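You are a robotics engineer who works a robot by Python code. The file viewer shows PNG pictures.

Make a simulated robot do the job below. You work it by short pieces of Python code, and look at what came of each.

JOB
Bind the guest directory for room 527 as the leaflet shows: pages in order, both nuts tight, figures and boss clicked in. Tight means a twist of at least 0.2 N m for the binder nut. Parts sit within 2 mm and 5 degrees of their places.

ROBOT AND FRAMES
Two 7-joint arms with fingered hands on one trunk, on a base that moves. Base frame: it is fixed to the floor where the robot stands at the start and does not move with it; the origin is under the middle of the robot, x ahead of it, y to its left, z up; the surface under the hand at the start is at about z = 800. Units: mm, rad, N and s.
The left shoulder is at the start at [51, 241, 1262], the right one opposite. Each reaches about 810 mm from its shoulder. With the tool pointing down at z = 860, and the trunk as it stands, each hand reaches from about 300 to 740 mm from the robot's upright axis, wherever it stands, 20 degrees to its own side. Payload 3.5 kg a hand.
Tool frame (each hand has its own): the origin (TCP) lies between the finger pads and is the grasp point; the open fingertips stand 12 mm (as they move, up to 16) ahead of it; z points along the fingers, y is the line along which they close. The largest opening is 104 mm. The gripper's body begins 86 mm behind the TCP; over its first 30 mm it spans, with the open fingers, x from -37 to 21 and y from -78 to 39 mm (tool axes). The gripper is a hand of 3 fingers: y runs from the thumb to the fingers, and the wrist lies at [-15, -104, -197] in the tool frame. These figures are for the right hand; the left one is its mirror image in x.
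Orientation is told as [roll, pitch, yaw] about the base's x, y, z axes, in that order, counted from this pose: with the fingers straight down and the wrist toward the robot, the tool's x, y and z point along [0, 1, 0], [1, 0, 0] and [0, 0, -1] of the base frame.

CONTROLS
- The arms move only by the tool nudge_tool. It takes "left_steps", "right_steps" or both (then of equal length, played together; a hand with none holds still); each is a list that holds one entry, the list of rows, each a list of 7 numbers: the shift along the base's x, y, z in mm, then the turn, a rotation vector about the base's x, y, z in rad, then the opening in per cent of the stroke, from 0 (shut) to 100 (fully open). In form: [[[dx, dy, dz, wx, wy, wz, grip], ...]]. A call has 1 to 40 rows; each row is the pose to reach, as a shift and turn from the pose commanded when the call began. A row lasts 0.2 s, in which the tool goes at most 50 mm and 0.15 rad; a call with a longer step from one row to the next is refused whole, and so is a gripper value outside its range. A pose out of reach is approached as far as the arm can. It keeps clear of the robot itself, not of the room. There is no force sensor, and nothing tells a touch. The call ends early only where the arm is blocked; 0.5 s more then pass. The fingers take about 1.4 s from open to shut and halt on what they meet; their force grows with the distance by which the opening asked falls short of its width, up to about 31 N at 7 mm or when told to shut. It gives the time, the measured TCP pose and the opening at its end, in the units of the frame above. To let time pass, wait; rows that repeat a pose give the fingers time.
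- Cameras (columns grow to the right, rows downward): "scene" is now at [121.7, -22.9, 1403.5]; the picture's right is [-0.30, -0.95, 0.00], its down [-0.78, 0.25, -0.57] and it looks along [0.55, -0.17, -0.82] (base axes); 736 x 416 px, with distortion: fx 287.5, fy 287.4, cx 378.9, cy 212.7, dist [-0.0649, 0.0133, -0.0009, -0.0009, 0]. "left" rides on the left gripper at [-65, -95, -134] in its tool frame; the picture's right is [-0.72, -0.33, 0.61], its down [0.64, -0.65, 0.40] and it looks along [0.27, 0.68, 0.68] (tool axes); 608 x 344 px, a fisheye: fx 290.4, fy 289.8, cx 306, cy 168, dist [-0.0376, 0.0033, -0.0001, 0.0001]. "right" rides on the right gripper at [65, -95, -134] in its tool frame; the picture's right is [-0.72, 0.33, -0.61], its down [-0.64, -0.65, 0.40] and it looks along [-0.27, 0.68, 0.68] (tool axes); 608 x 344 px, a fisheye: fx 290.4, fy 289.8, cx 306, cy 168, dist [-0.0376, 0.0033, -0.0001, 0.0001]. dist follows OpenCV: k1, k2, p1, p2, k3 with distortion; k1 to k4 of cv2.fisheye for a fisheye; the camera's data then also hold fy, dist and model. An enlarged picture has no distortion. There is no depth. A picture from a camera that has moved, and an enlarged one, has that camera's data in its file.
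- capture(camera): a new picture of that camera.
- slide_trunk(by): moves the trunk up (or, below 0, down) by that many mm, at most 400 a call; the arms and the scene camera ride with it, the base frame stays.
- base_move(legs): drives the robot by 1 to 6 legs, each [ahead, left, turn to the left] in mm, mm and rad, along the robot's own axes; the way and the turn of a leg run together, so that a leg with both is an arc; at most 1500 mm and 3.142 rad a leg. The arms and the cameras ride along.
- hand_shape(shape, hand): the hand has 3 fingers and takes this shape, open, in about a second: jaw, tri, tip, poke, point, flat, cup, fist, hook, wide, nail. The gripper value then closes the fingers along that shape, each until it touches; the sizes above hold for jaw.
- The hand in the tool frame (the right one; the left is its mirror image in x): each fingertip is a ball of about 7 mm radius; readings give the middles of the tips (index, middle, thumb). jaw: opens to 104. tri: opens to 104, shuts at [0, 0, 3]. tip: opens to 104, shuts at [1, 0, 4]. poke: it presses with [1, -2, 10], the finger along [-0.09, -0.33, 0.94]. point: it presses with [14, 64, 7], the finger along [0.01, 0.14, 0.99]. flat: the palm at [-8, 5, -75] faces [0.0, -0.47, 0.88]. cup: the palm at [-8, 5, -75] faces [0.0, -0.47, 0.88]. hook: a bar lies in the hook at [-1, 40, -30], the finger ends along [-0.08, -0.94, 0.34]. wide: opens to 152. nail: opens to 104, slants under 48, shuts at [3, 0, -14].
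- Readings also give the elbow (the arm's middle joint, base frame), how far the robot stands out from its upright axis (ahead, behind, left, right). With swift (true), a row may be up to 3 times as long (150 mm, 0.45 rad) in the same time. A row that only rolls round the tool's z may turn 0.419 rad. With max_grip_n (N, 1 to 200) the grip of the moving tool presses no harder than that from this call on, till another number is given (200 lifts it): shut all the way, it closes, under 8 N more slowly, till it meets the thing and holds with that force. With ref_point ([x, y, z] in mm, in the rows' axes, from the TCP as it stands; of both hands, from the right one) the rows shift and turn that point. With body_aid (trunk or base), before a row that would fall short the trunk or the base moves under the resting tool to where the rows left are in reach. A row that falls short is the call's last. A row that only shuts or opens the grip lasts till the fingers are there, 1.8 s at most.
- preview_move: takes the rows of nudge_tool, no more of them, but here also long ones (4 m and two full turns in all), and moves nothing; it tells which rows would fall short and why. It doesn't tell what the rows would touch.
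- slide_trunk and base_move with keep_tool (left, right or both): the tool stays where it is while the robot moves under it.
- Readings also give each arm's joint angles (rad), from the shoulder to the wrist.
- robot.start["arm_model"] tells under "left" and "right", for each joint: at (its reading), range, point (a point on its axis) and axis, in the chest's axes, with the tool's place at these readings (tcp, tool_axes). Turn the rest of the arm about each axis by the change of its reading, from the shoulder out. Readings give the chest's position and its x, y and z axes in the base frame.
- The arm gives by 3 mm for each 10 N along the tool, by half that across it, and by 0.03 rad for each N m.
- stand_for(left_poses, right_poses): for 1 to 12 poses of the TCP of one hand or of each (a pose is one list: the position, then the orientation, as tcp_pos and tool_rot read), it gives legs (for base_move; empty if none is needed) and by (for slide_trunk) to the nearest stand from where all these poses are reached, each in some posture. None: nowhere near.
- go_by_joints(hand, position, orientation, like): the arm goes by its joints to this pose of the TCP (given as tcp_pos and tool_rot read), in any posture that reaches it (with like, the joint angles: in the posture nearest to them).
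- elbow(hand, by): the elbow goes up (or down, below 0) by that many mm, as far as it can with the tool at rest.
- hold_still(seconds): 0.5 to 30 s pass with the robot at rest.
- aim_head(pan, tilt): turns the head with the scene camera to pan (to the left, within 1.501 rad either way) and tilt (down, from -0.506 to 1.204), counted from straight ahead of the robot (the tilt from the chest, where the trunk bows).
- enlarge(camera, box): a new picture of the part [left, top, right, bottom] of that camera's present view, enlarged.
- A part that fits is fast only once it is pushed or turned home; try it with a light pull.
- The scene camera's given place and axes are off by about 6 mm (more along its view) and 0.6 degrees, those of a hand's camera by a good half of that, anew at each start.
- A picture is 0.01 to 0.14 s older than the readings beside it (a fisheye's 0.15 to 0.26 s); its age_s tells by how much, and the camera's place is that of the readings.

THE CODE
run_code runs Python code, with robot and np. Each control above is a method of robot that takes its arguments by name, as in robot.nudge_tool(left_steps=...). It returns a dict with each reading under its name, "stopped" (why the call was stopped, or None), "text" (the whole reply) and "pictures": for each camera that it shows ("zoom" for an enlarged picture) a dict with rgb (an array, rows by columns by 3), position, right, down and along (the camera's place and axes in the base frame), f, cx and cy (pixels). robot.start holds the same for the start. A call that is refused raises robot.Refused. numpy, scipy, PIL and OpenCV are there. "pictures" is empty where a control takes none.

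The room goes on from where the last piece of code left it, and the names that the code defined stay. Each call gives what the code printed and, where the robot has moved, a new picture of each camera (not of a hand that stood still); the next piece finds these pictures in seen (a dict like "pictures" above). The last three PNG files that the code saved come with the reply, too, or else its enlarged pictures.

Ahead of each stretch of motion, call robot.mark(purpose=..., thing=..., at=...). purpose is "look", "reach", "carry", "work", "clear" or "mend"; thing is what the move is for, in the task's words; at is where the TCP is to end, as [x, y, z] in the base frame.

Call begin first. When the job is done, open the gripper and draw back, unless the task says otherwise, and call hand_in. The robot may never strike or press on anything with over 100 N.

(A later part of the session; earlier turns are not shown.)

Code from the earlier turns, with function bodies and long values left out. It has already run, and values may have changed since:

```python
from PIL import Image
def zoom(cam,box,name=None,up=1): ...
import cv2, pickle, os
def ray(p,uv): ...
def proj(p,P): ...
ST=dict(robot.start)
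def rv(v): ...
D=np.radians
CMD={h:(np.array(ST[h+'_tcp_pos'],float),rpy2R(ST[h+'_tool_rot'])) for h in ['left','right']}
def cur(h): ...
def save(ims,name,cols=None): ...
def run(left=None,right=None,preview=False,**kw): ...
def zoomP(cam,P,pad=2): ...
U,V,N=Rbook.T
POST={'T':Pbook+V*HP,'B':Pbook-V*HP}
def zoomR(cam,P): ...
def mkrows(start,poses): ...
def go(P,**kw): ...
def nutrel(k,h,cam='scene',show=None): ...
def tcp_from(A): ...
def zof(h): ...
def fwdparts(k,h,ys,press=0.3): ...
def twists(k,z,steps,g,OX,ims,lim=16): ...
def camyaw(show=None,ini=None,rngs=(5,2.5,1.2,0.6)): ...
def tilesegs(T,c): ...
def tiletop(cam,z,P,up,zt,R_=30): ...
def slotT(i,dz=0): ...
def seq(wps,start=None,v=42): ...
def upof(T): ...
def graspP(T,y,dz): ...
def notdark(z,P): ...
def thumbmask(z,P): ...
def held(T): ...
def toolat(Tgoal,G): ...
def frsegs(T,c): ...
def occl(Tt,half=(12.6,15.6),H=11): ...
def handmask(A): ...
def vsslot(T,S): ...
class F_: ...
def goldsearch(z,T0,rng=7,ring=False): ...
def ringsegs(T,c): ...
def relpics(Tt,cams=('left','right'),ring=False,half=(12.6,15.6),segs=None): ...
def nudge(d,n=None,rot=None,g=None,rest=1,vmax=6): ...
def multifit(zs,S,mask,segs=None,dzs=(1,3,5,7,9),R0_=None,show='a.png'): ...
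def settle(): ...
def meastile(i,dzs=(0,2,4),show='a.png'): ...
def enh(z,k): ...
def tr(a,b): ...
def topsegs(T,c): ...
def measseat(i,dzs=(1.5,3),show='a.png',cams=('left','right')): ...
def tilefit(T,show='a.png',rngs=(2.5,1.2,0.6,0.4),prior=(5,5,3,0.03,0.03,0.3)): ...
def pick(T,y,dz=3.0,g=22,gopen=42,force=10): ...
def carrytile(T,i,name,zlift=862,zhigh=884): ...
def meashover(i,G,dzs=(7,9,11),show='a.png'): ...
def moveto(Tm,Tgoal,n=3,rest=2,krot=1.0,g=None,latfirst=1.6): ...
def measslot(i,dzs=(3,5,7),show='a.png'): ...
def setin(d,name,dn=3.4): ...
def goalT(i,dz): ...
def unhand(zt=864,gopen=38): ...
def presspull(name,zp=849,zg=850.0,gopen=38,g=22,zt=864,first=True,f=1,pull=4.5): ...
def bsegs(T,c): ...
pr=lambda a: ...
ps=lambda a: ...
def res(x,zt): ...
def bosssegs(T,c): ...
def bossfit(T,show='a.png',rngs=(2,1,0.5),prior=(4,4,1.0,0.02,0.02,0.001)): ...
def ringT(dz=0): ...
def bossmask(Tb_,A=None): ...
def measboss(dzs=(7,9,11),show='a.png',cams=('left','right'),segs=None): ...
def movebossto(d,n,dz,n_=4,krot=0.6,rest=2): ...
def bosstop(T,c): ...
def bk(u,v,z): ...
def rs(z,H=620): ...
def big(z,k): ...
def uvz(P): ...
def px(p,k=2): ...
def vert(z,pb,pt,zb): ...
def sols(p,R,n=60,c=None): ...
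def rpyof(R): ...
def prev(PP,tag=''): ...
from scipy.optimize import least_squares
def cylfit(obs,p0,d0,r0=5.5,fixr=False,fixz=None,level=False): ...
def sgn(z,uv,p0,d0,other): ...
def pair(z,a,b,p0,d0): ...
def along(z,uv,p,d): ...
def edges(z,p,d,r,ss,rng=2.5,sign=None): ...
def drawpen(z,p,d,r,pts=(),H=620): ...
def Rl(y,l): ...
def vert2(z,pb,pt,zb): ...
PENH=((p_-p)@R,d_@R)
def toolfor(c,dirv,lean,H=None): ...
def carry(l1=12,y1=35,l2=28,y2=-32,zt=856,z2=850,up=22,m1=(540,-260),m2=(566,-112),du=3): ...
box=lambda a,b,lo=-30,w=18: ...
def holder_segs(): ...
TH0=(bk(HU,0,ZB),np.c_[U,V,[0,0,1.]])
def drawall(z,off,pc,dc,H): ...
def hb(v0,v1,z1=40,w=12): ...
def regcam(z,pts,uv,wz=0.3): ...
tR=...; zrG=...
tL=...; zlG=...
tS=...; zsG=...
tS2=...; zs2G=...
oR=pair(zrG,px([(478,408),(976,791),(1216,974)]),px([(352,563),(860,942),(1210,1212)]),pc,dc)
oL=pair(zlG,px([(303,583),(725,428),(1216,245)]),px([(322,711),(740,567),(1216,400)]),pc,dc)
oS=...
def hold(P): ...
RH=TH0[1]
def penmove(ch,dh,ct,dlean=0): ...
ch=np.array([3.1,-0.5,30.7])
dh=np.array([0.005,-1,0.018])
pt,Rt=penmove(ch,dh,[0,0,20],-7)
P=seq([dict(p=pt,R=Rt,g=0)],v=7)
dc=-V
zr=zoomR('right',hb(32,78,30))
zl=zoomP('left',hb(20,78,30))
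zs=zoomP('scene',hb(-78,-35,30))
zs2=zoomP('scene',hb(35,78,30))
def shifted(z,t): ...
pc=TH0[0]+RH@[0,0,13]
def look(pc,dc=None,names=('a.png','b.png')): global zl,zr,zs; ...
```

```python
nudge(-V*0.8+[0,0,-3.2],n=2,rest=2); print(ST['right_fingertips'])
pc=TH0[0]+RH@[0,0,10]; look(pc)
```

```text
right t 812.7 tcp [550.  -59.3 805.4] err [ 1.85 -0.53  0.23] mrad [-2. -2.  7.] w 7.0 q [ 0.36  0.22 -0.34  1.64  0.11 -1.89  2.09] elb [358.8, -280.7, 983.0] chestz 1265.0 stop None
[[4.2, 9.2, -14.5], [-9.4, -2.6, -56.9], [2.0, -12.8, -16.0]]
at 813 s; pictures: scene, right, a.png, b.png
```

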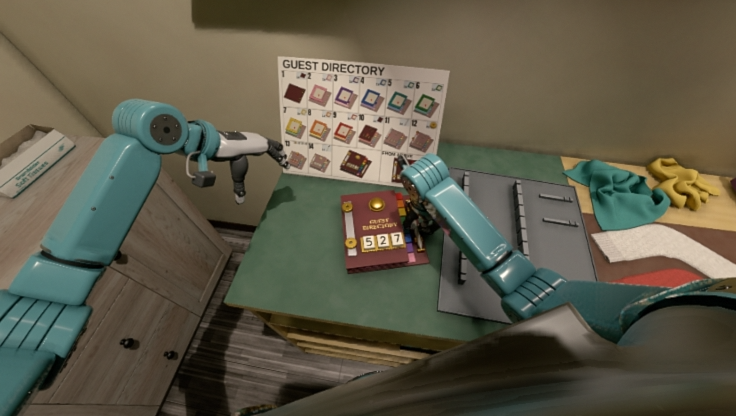

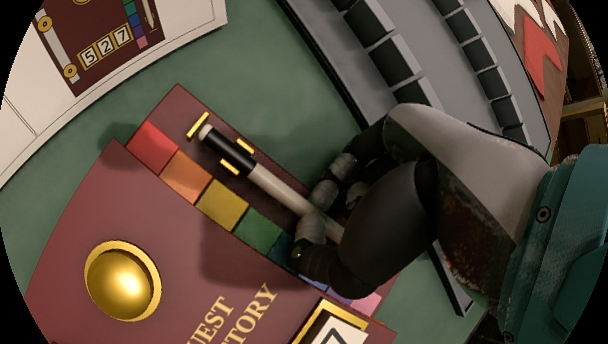

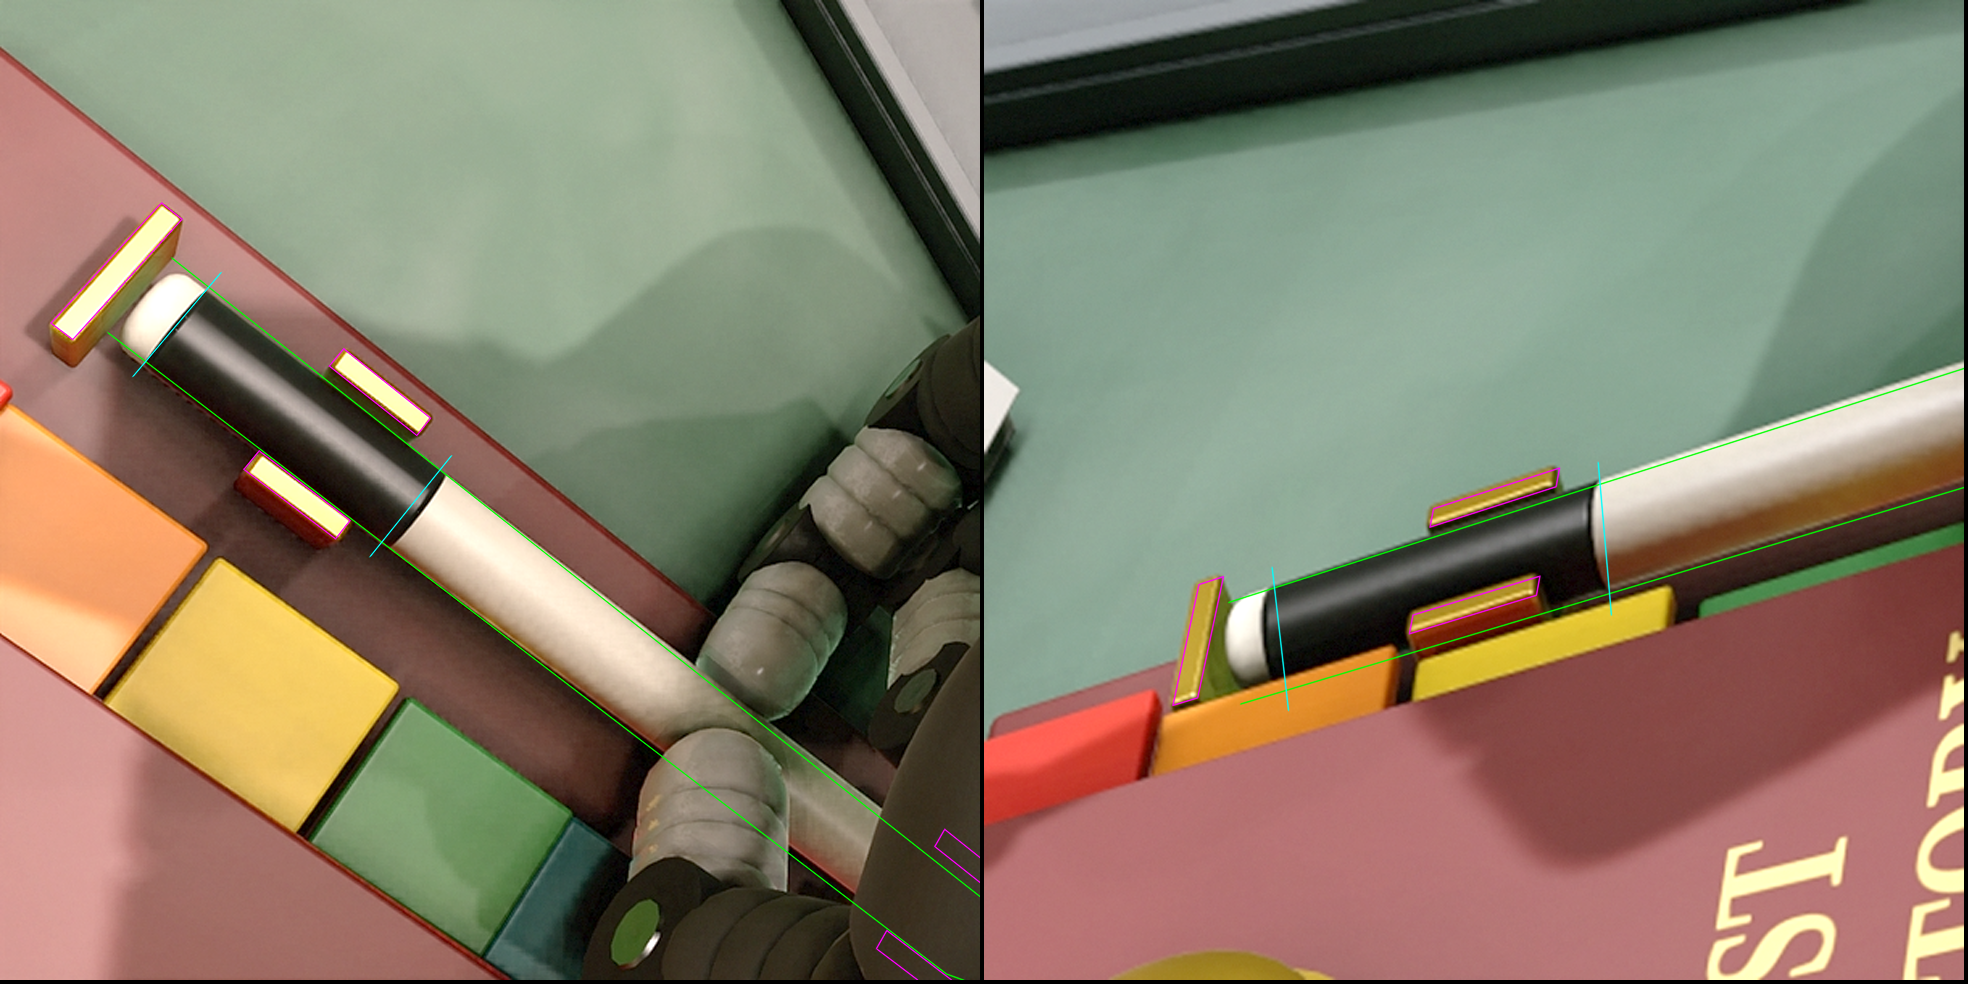

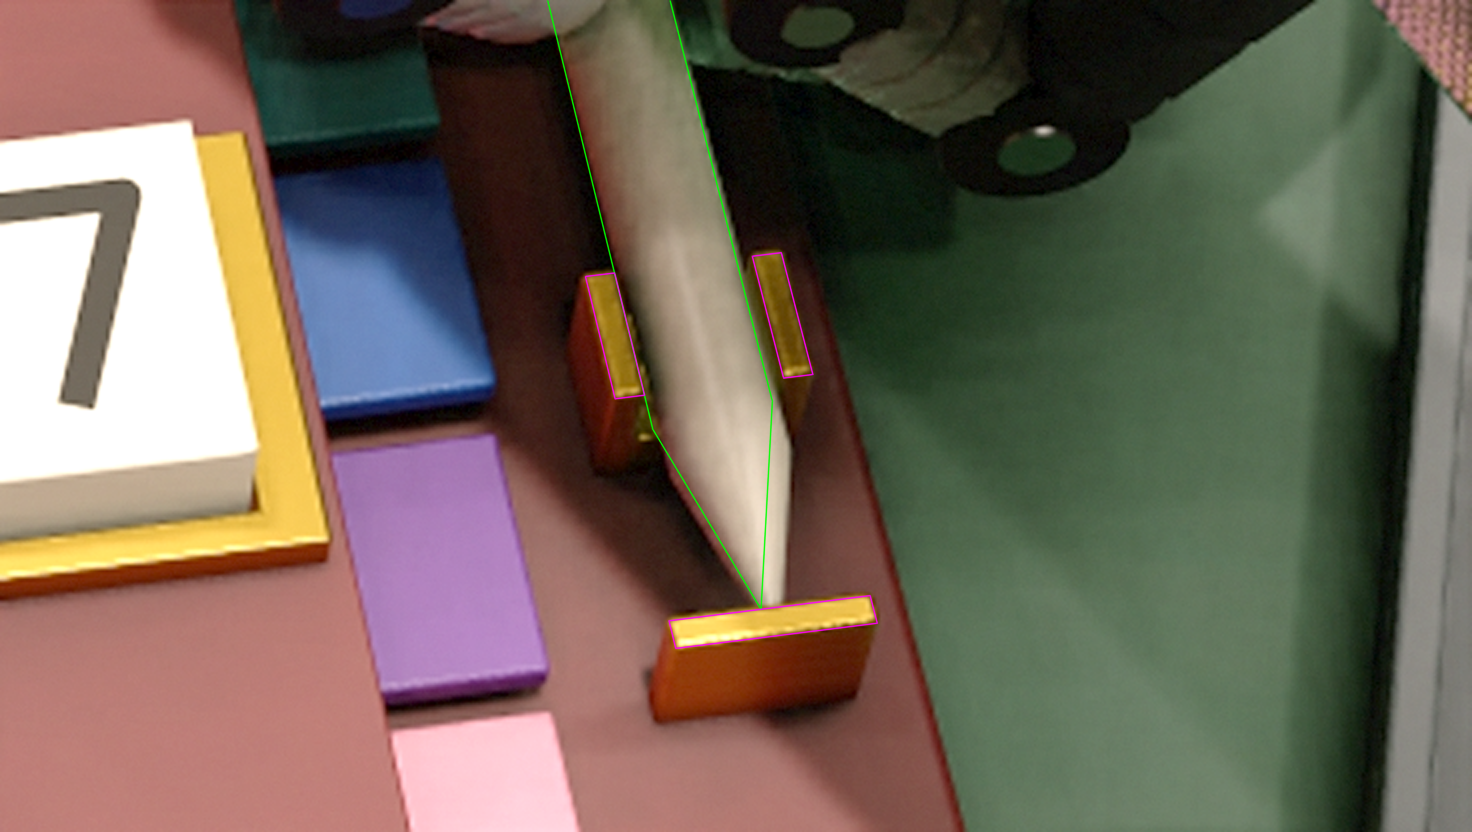

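```python
a=zoom('scene',[280,140,340,176]); b=zoom('scene',[376,112,442,150]); 
save([enh(a,2),enh(b,2)],'a.png',1)
```

```text
at 813 s; pictures: a.png
```

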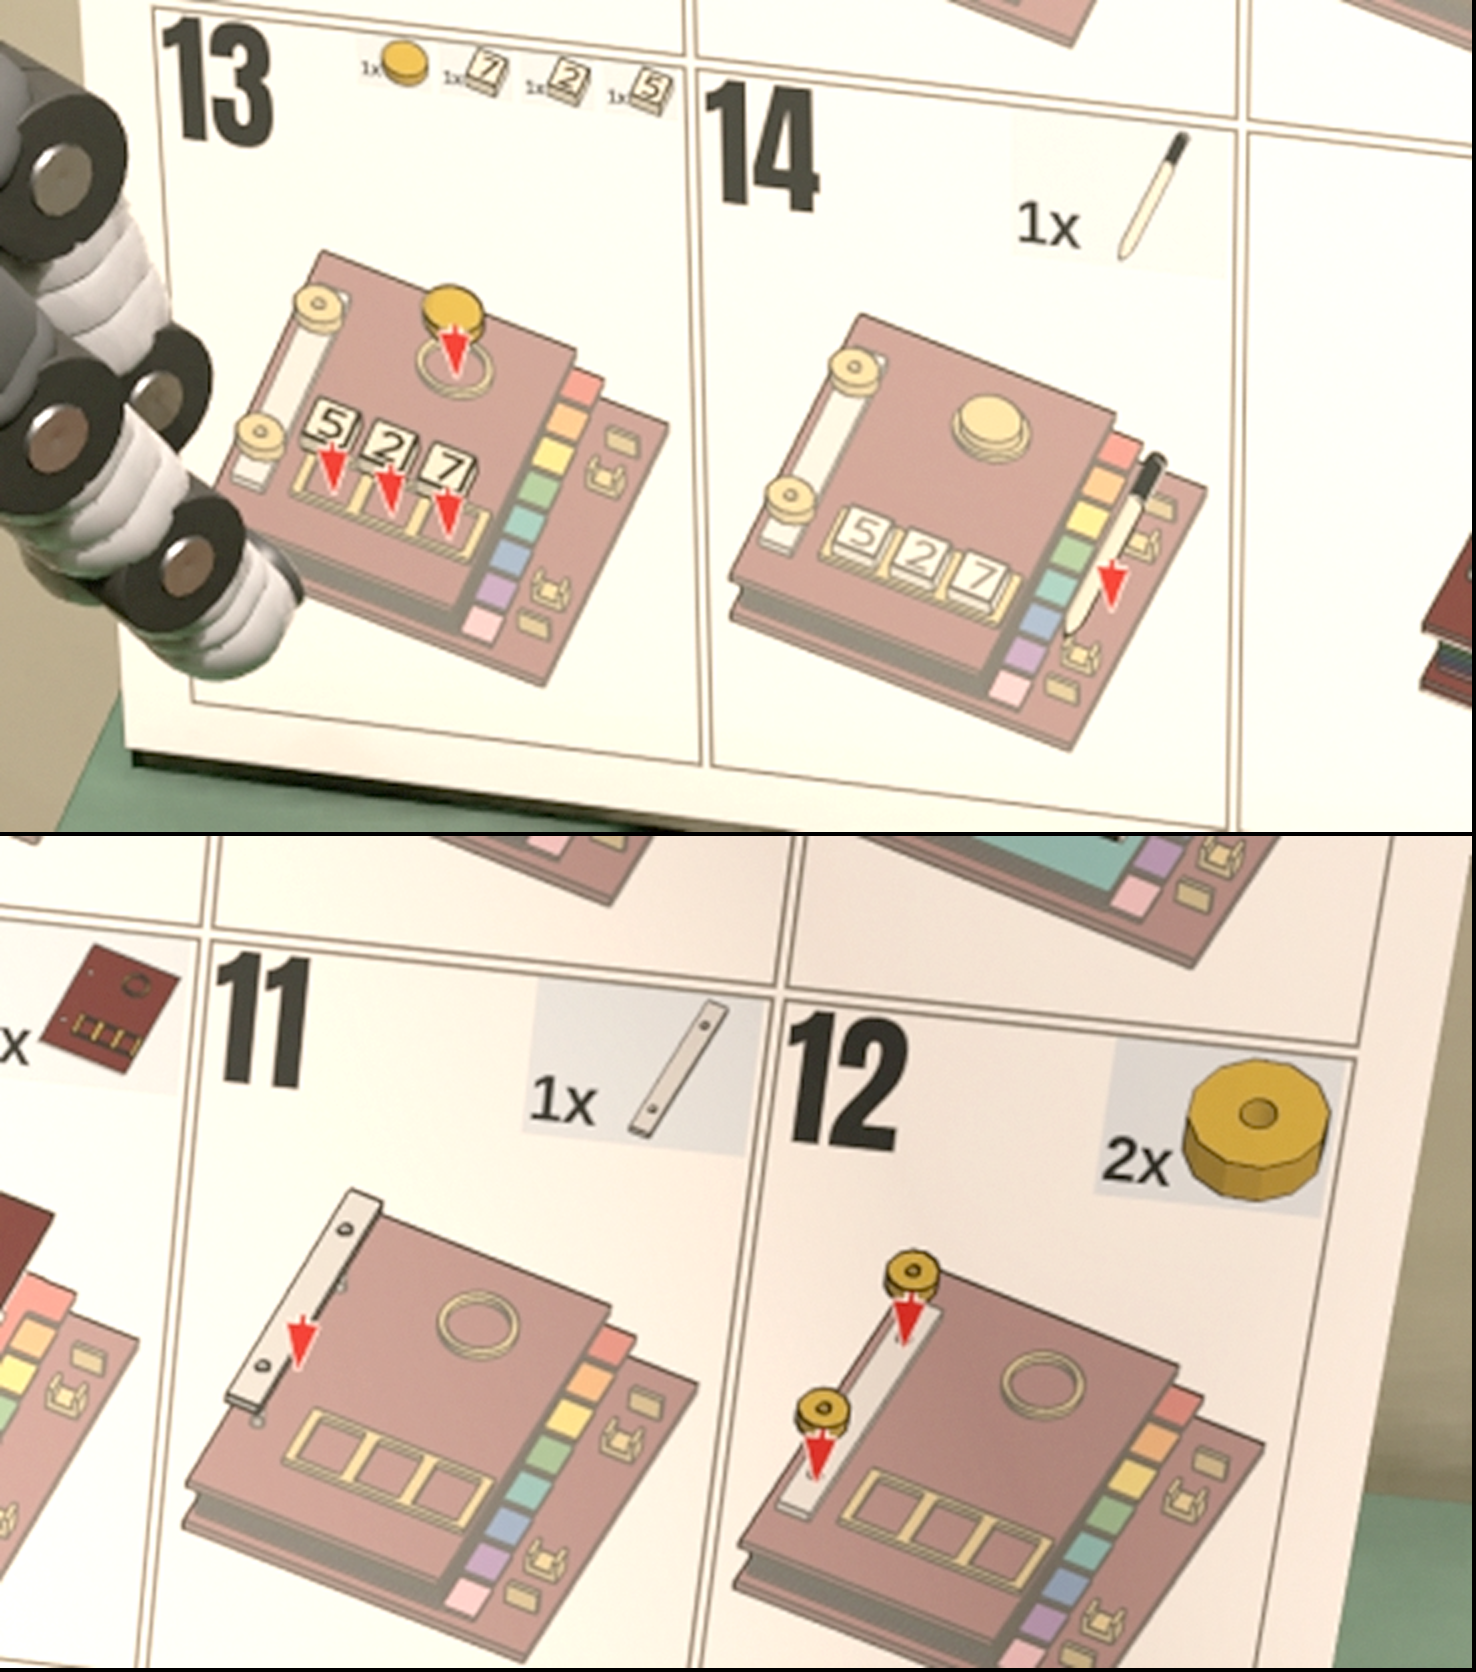

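```python
pa,Ra=CMD['right']; pgrip,Rgrip=pa.copy(),Ra.copy(); pact,Ract=cur('right')
robot.mark(purpose='work',thing='pen',at=[float(x) for x in pa+[0,0,8]])
up=np.array([0,0,1.])
P=[(pa+up*0.3,Ra,14),(pa+up*1.2,Ra,17),(pa+up*6+U*1.5,Ra,17),(pa+up*13+U*2,Ra,17),(pa+up*17+U*1,Ra,14),(pa+up*17+U*1,Ra,0),(pa+up*17+U*1,Ra,0)]
if run(right=mkrows(CMD['right'],P),preview=True): go(P,max_grip_n=5); print(ST['right_fingertips'])
look(TH0[0]+RH@[0,0,10])
```

```text
7 rows; every row is in reach
right t 816.4 tcp [550.5 -59.5 822.4] err [1.94 0.19 0.23] mrad [ 1. -1.  6.] w 0.1 q [ 0.38  0.23 -0.35  1.68  0.13 -1.95  2.1 ] elb [365.7, -284.4, 989.0] chestz 1265.0 stop None
[[4.0, 3.2, -14.0], [-8.4, -4.1, -50.4], [2.8, -6.1, -16.1]]
at 816 s; pictures: scene, right, a.png, b.png
```

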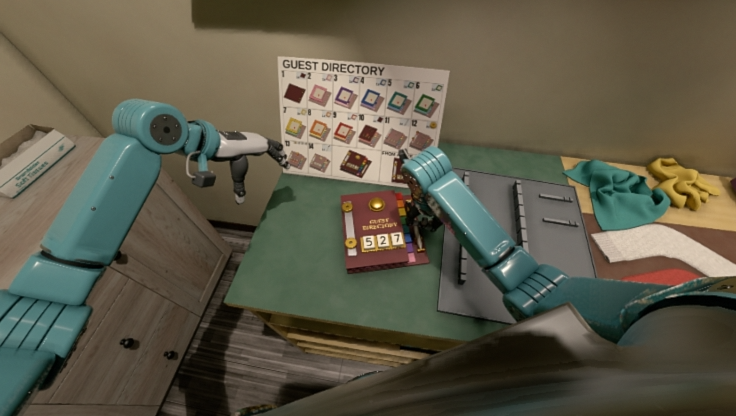

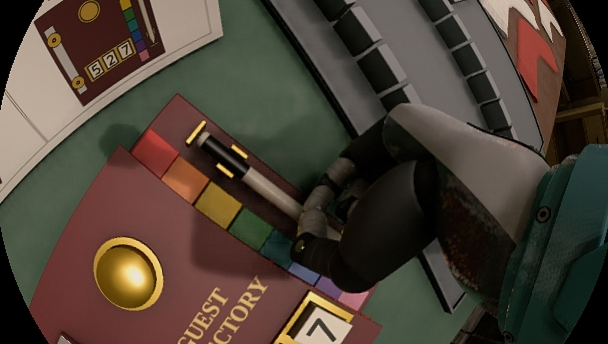

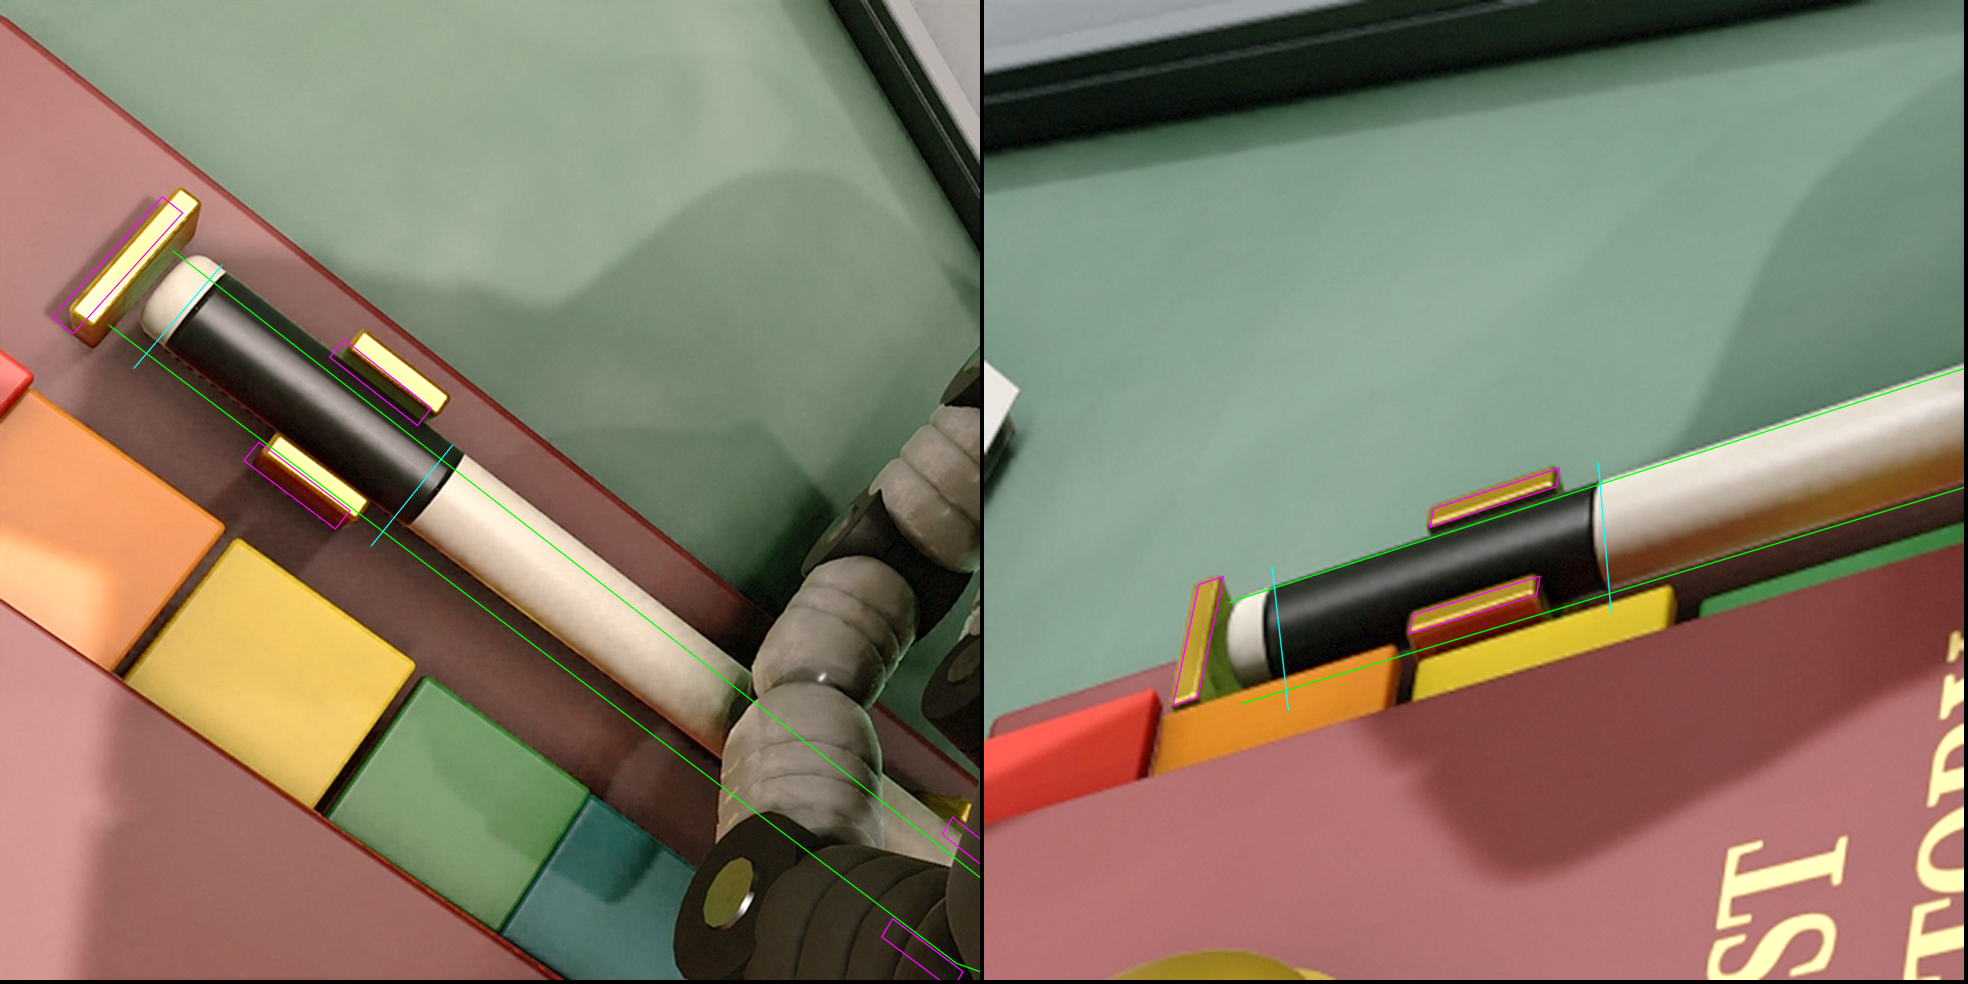

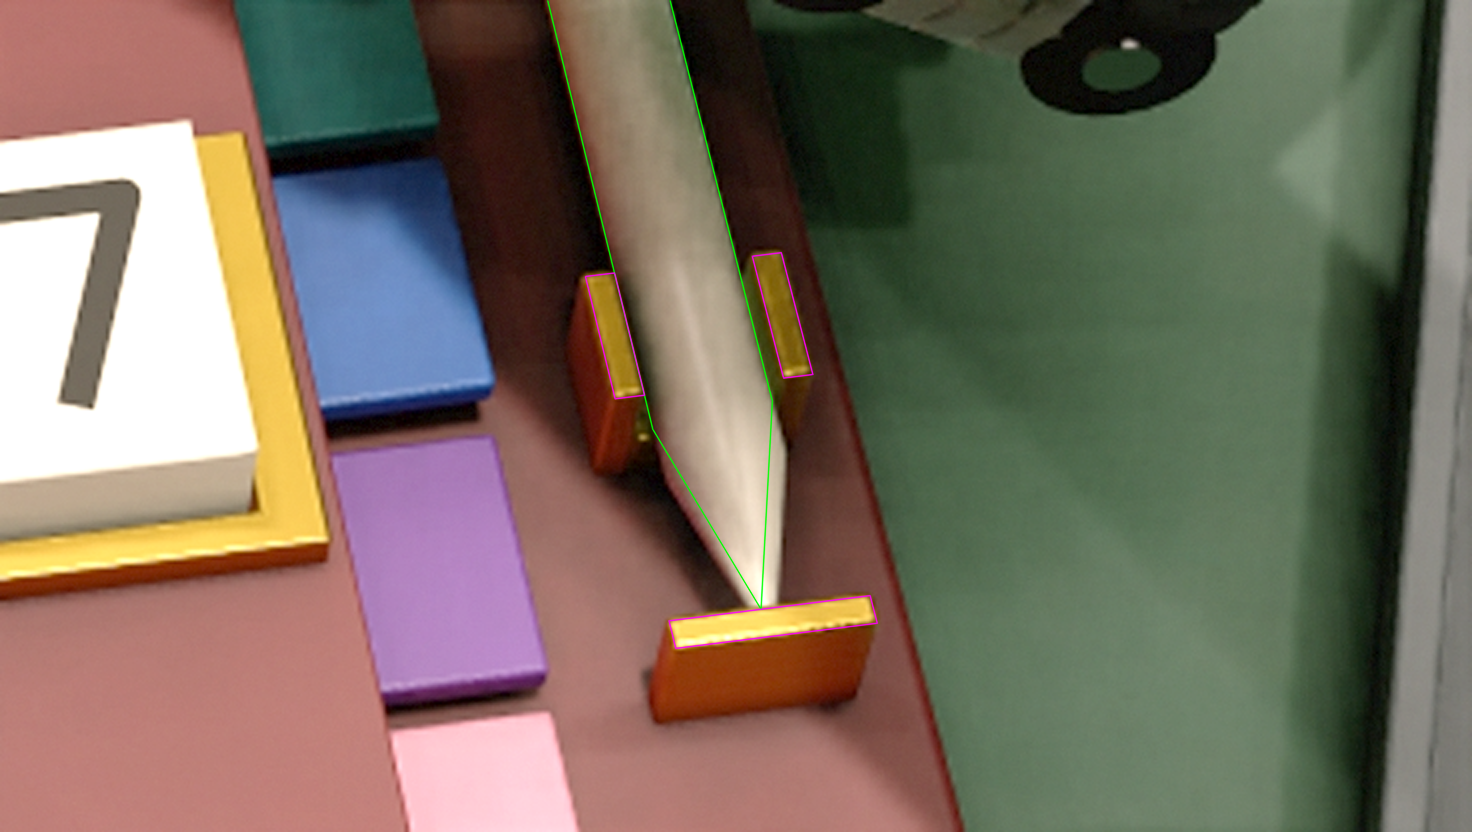

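```python
def penz(tag=''):
    zl=shifted(zoomP('left',hb(0,40,22)),tL); c=TH0[0]+RH@[0,0,10]
    A,Bq=edges(zl,c,-V,5,np.arange(-32,-8,2.0),rng=2.2)
    out=[]
    for E in (A,Bq):
        o,dd=ray(zl,E); n=np.cross(dd,-V); n/=np.linalg.norm(n,axis=1)[:,None]; n*=np.sign(n[:,2:3]); s=-(n@(c-o)); out.append(np.median(s))
    print(tag,'left cam: upper edge off',round((max(out)-5)/n[0,2],2),'(mm, as height)'); return out
penz('before')
pa,Ra=CMD['right']
P=[(pa-up*dz,Ra,0) for dz in (4,7,9.5,11.5,13,14,14,14)]
go(P,max_grip_n=12); print(ST['right_fingertips'])
penz('pressed'); look(TH0[0]+RH@[0,0,10])
```

```text
before left cam: upper edge off 0.5 (mm, as height)
right t 818.1 tcp [551.6 -62.2 814.2] err [ 3.04 -2.51  6.03] mrad [ 2. -7.  0.] w 0.1 q [ 0.37  0.23 -0.34  1.66  0.12 -1.92  2.1 ] elb [362.2, -283.9, 990.2] chestz 1264.2 stop None
[[4.5, 2.5, -15.3], [-7.4, -2.9, -57.4], [2.4, -8.0, -16.5]]
pressed left cam: upper edge off -0.47 (mm, as height)
at 818 s; pictures: scene, right, a.png, b.png
```

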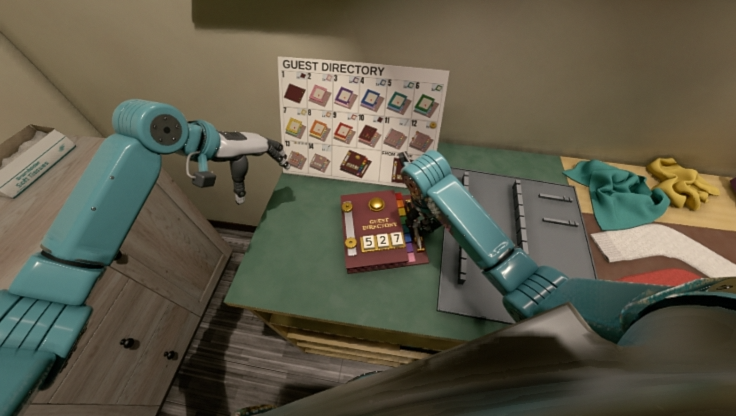

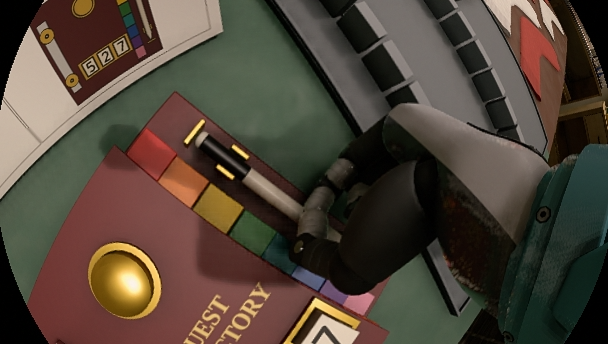

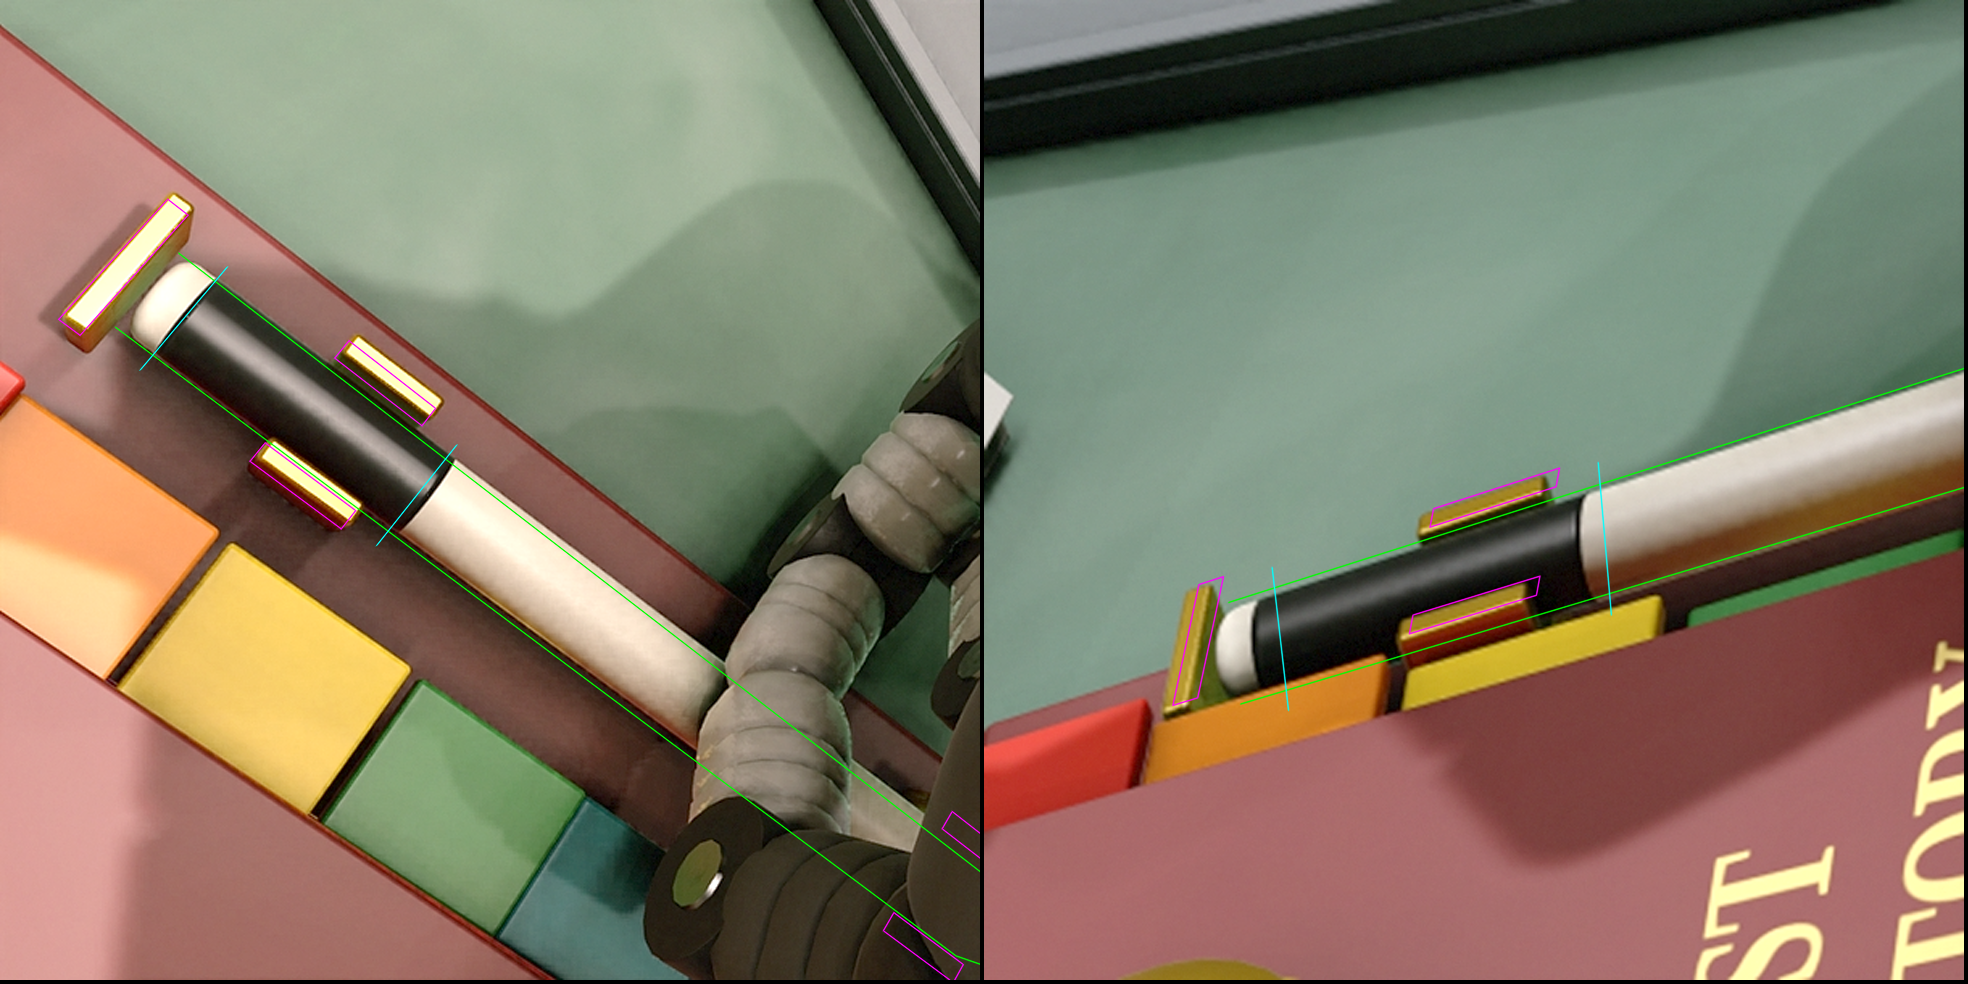

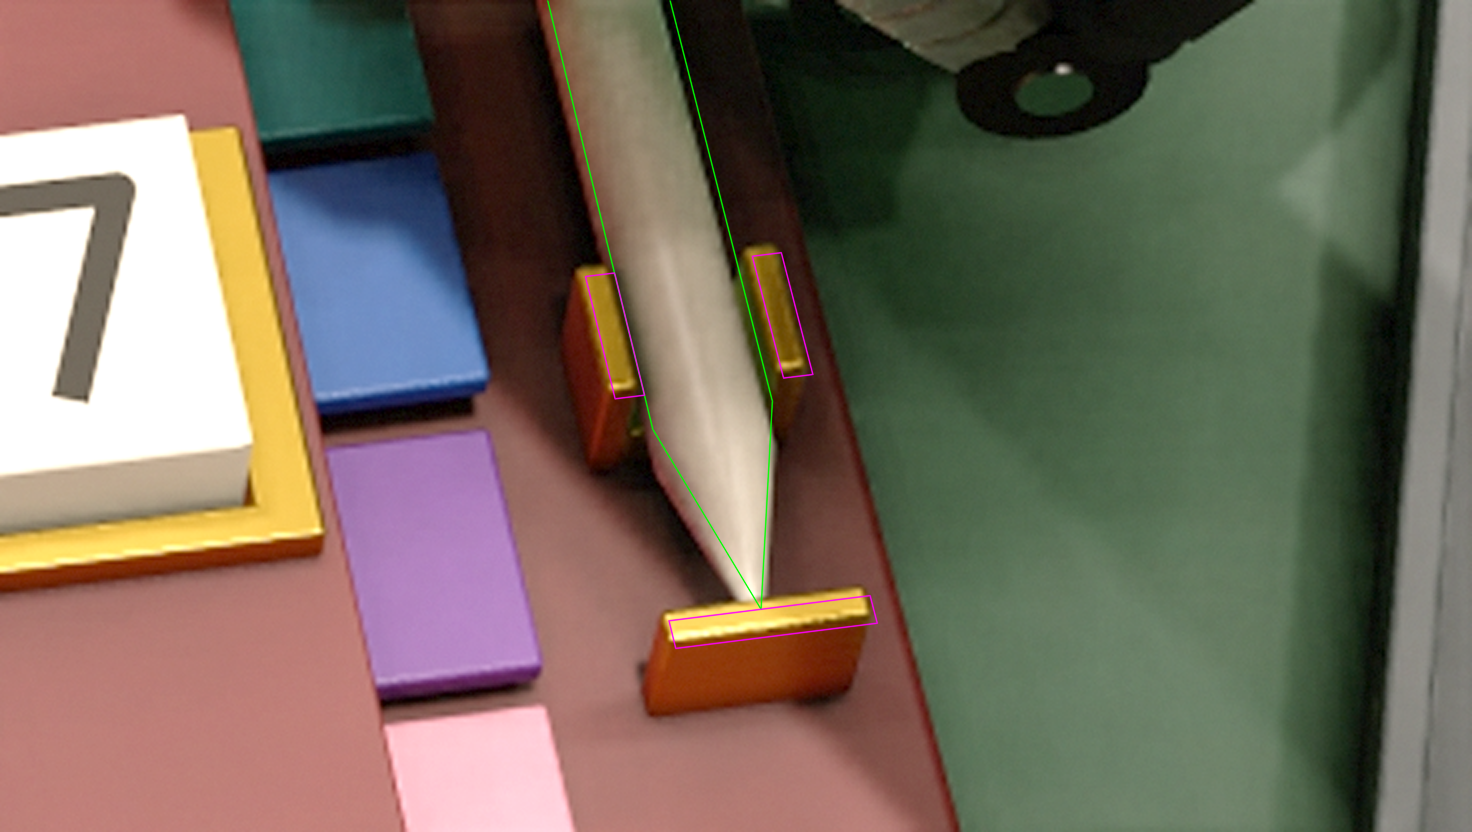

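```python
pa,Ra=CMD['right']
pclear=pa+up*48+U*45
robot.mark(purpose='clear',thing='pen',at=[float(x) for x in pclear])
P=[(pa+up*6,Ra,0),(pa+up*16,Ra,0),(pa+up*28+U*5,Ra,10),(pa+up*39+U*18,Ra,25),(pa+up*46+U*35,Ra,35),(pclear,Ra,40),(pclear,Ra,40)]
if run(right=mkrows(CMD['right'],P),preview=True): go(P); print(ST['right_fingertips'])
look(TH0[0]+RH@[0,0,10]); penz('after')
```

```text
7 rows; every row is in reach
right t 819.9 tcp [ 567.7 -101.2  856.5] err [ 0.89 -0.38  0.33] mrad [-1. -0.  5.] w 41.1 q [ 0.4   0.43 -0.36  1.8   0.35 -2.01  2.17] elb [395.7, -327.5, 1005.6] chestz 1264.8 stop None
[[0.6, 27.6, -13.0], [-10.2, -4.2, -47.1], [1.2, -27.8, -15.6]]
after left cam: upper edge off 0.1 (mm, as height)
(k, h, cam='scene', show=None)
at 820 s; pictures: scene, right, a.png, b.png
```

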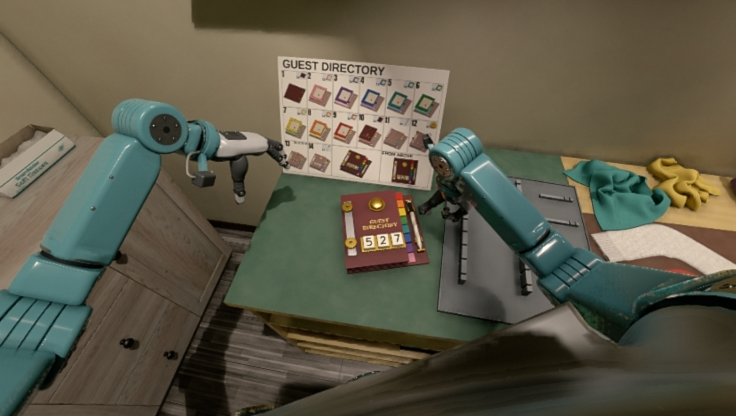

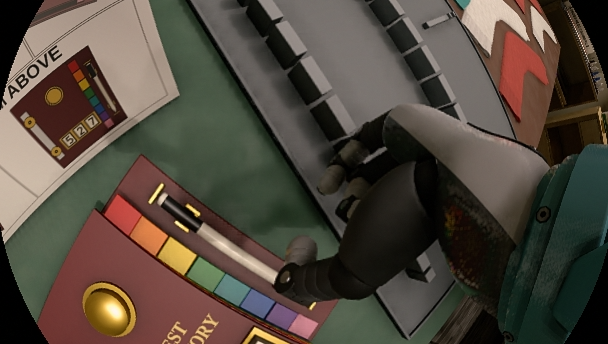

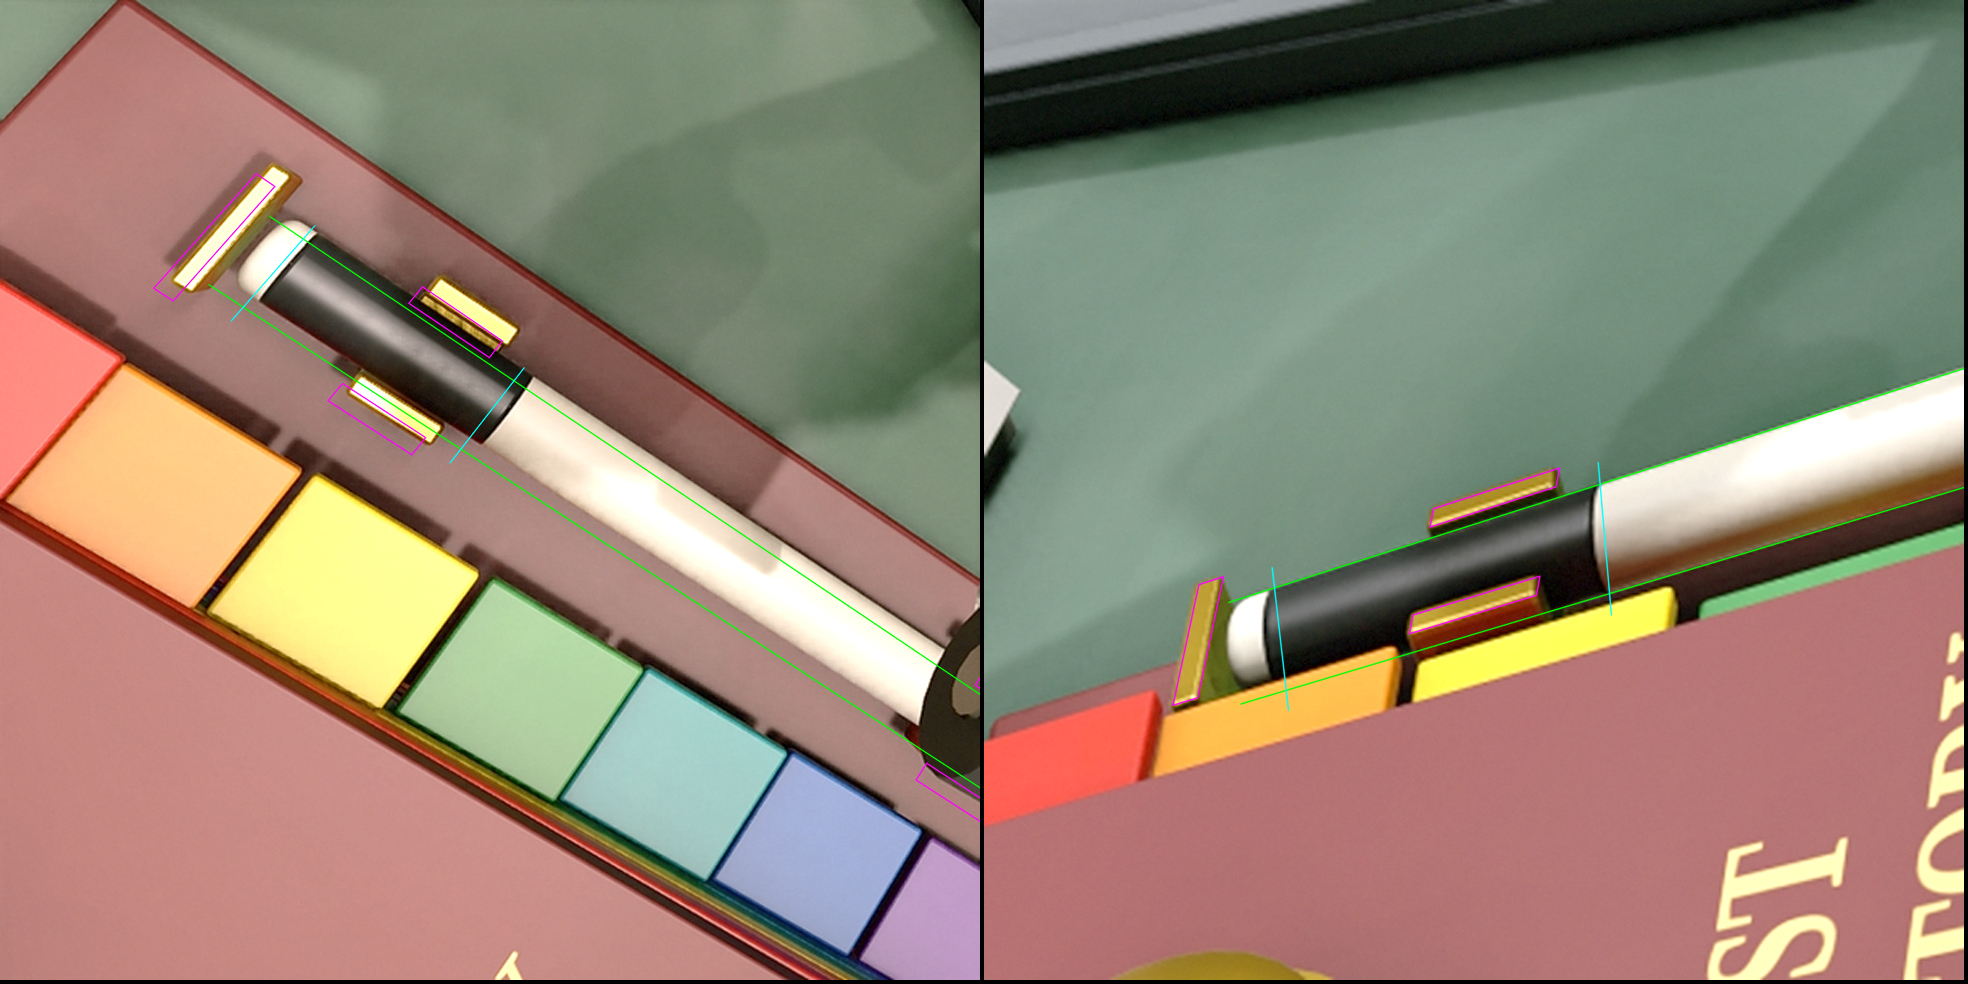

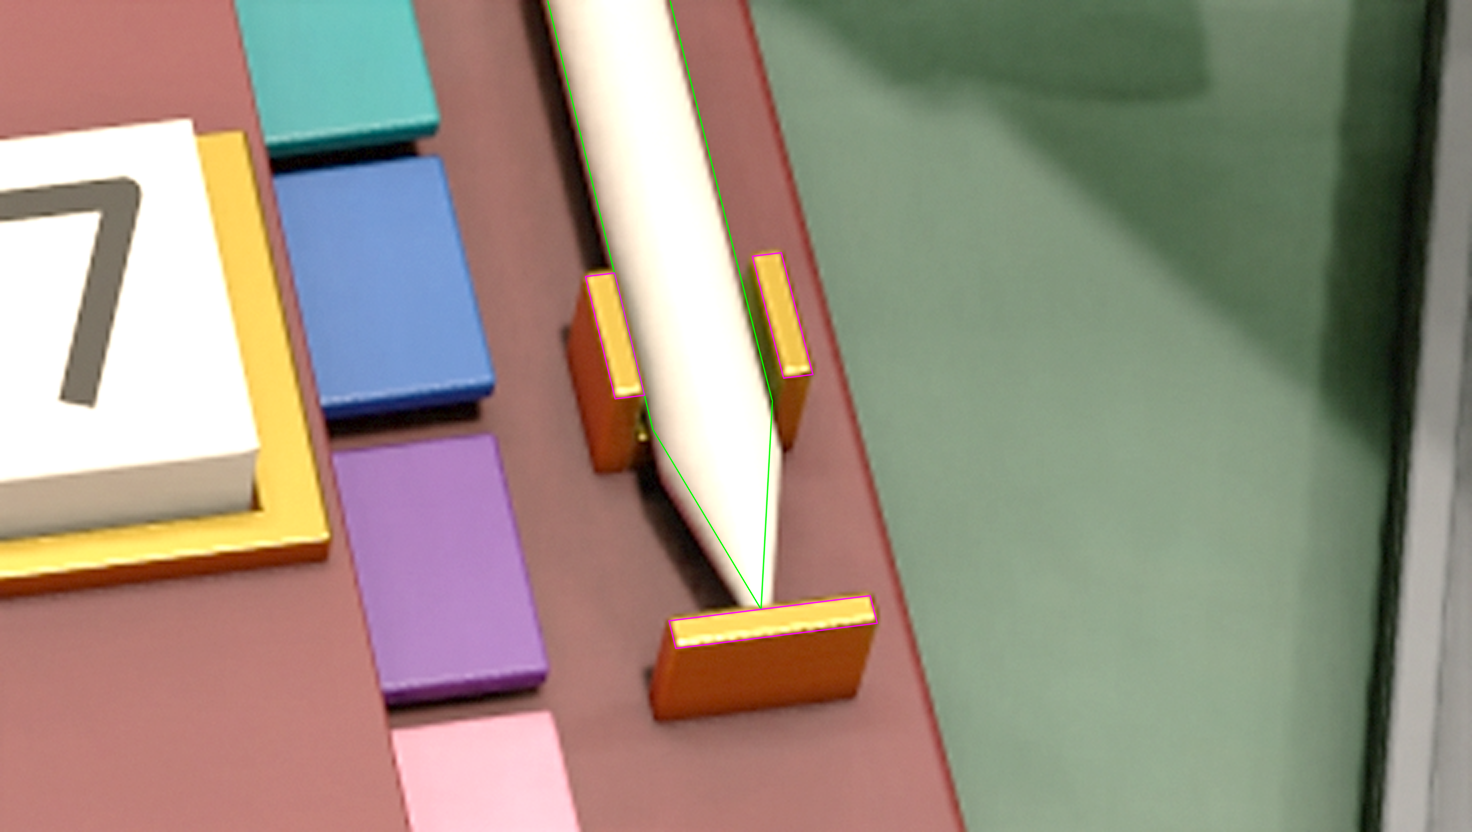

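```python
print({k:v.round(1) for k,v in POST.items()} if isinstance(POST,dict) else POST)
ims=[]
for k in ('T','B'):
    for cam in ('left','scene'):
        print(k,end=' '); ims.append(nutrel(k,3,cam))
save([cv2.resize(i,(480,480)) for i in ims],'c.png',4)
z=zoomP('scene',[bk(u,v,h) for u in(-25,178) for v in (-105,105) for h in (803,850)]); Image.fromarray(enh(z,2)).save('a.png')
z=zoomP('left',[bk(u,v,h) for u in(-25,178) for v in (-105,105) for h in (803,850)]); Image.fromarray(enh(z,2)).save('b.png')
```

```text
{'T': array([542.3, 104.2, 848.6]), 'B': array([451.1,  63.7, 848.6])}
T left corner rel. book 1.1 quality 0.75 centre -0.68 0.42
T scene corner rel. book 0.9 quality 0.56 centre -0.08 -0.02
B left corner rel. book 27.1 quality 0.79 centre 0.02 0.38
B scene corner rel. book 27.2 quality 0.58 centre 0.18 0.02
at 820 s; pictures: c.png, a.png, b.png
```

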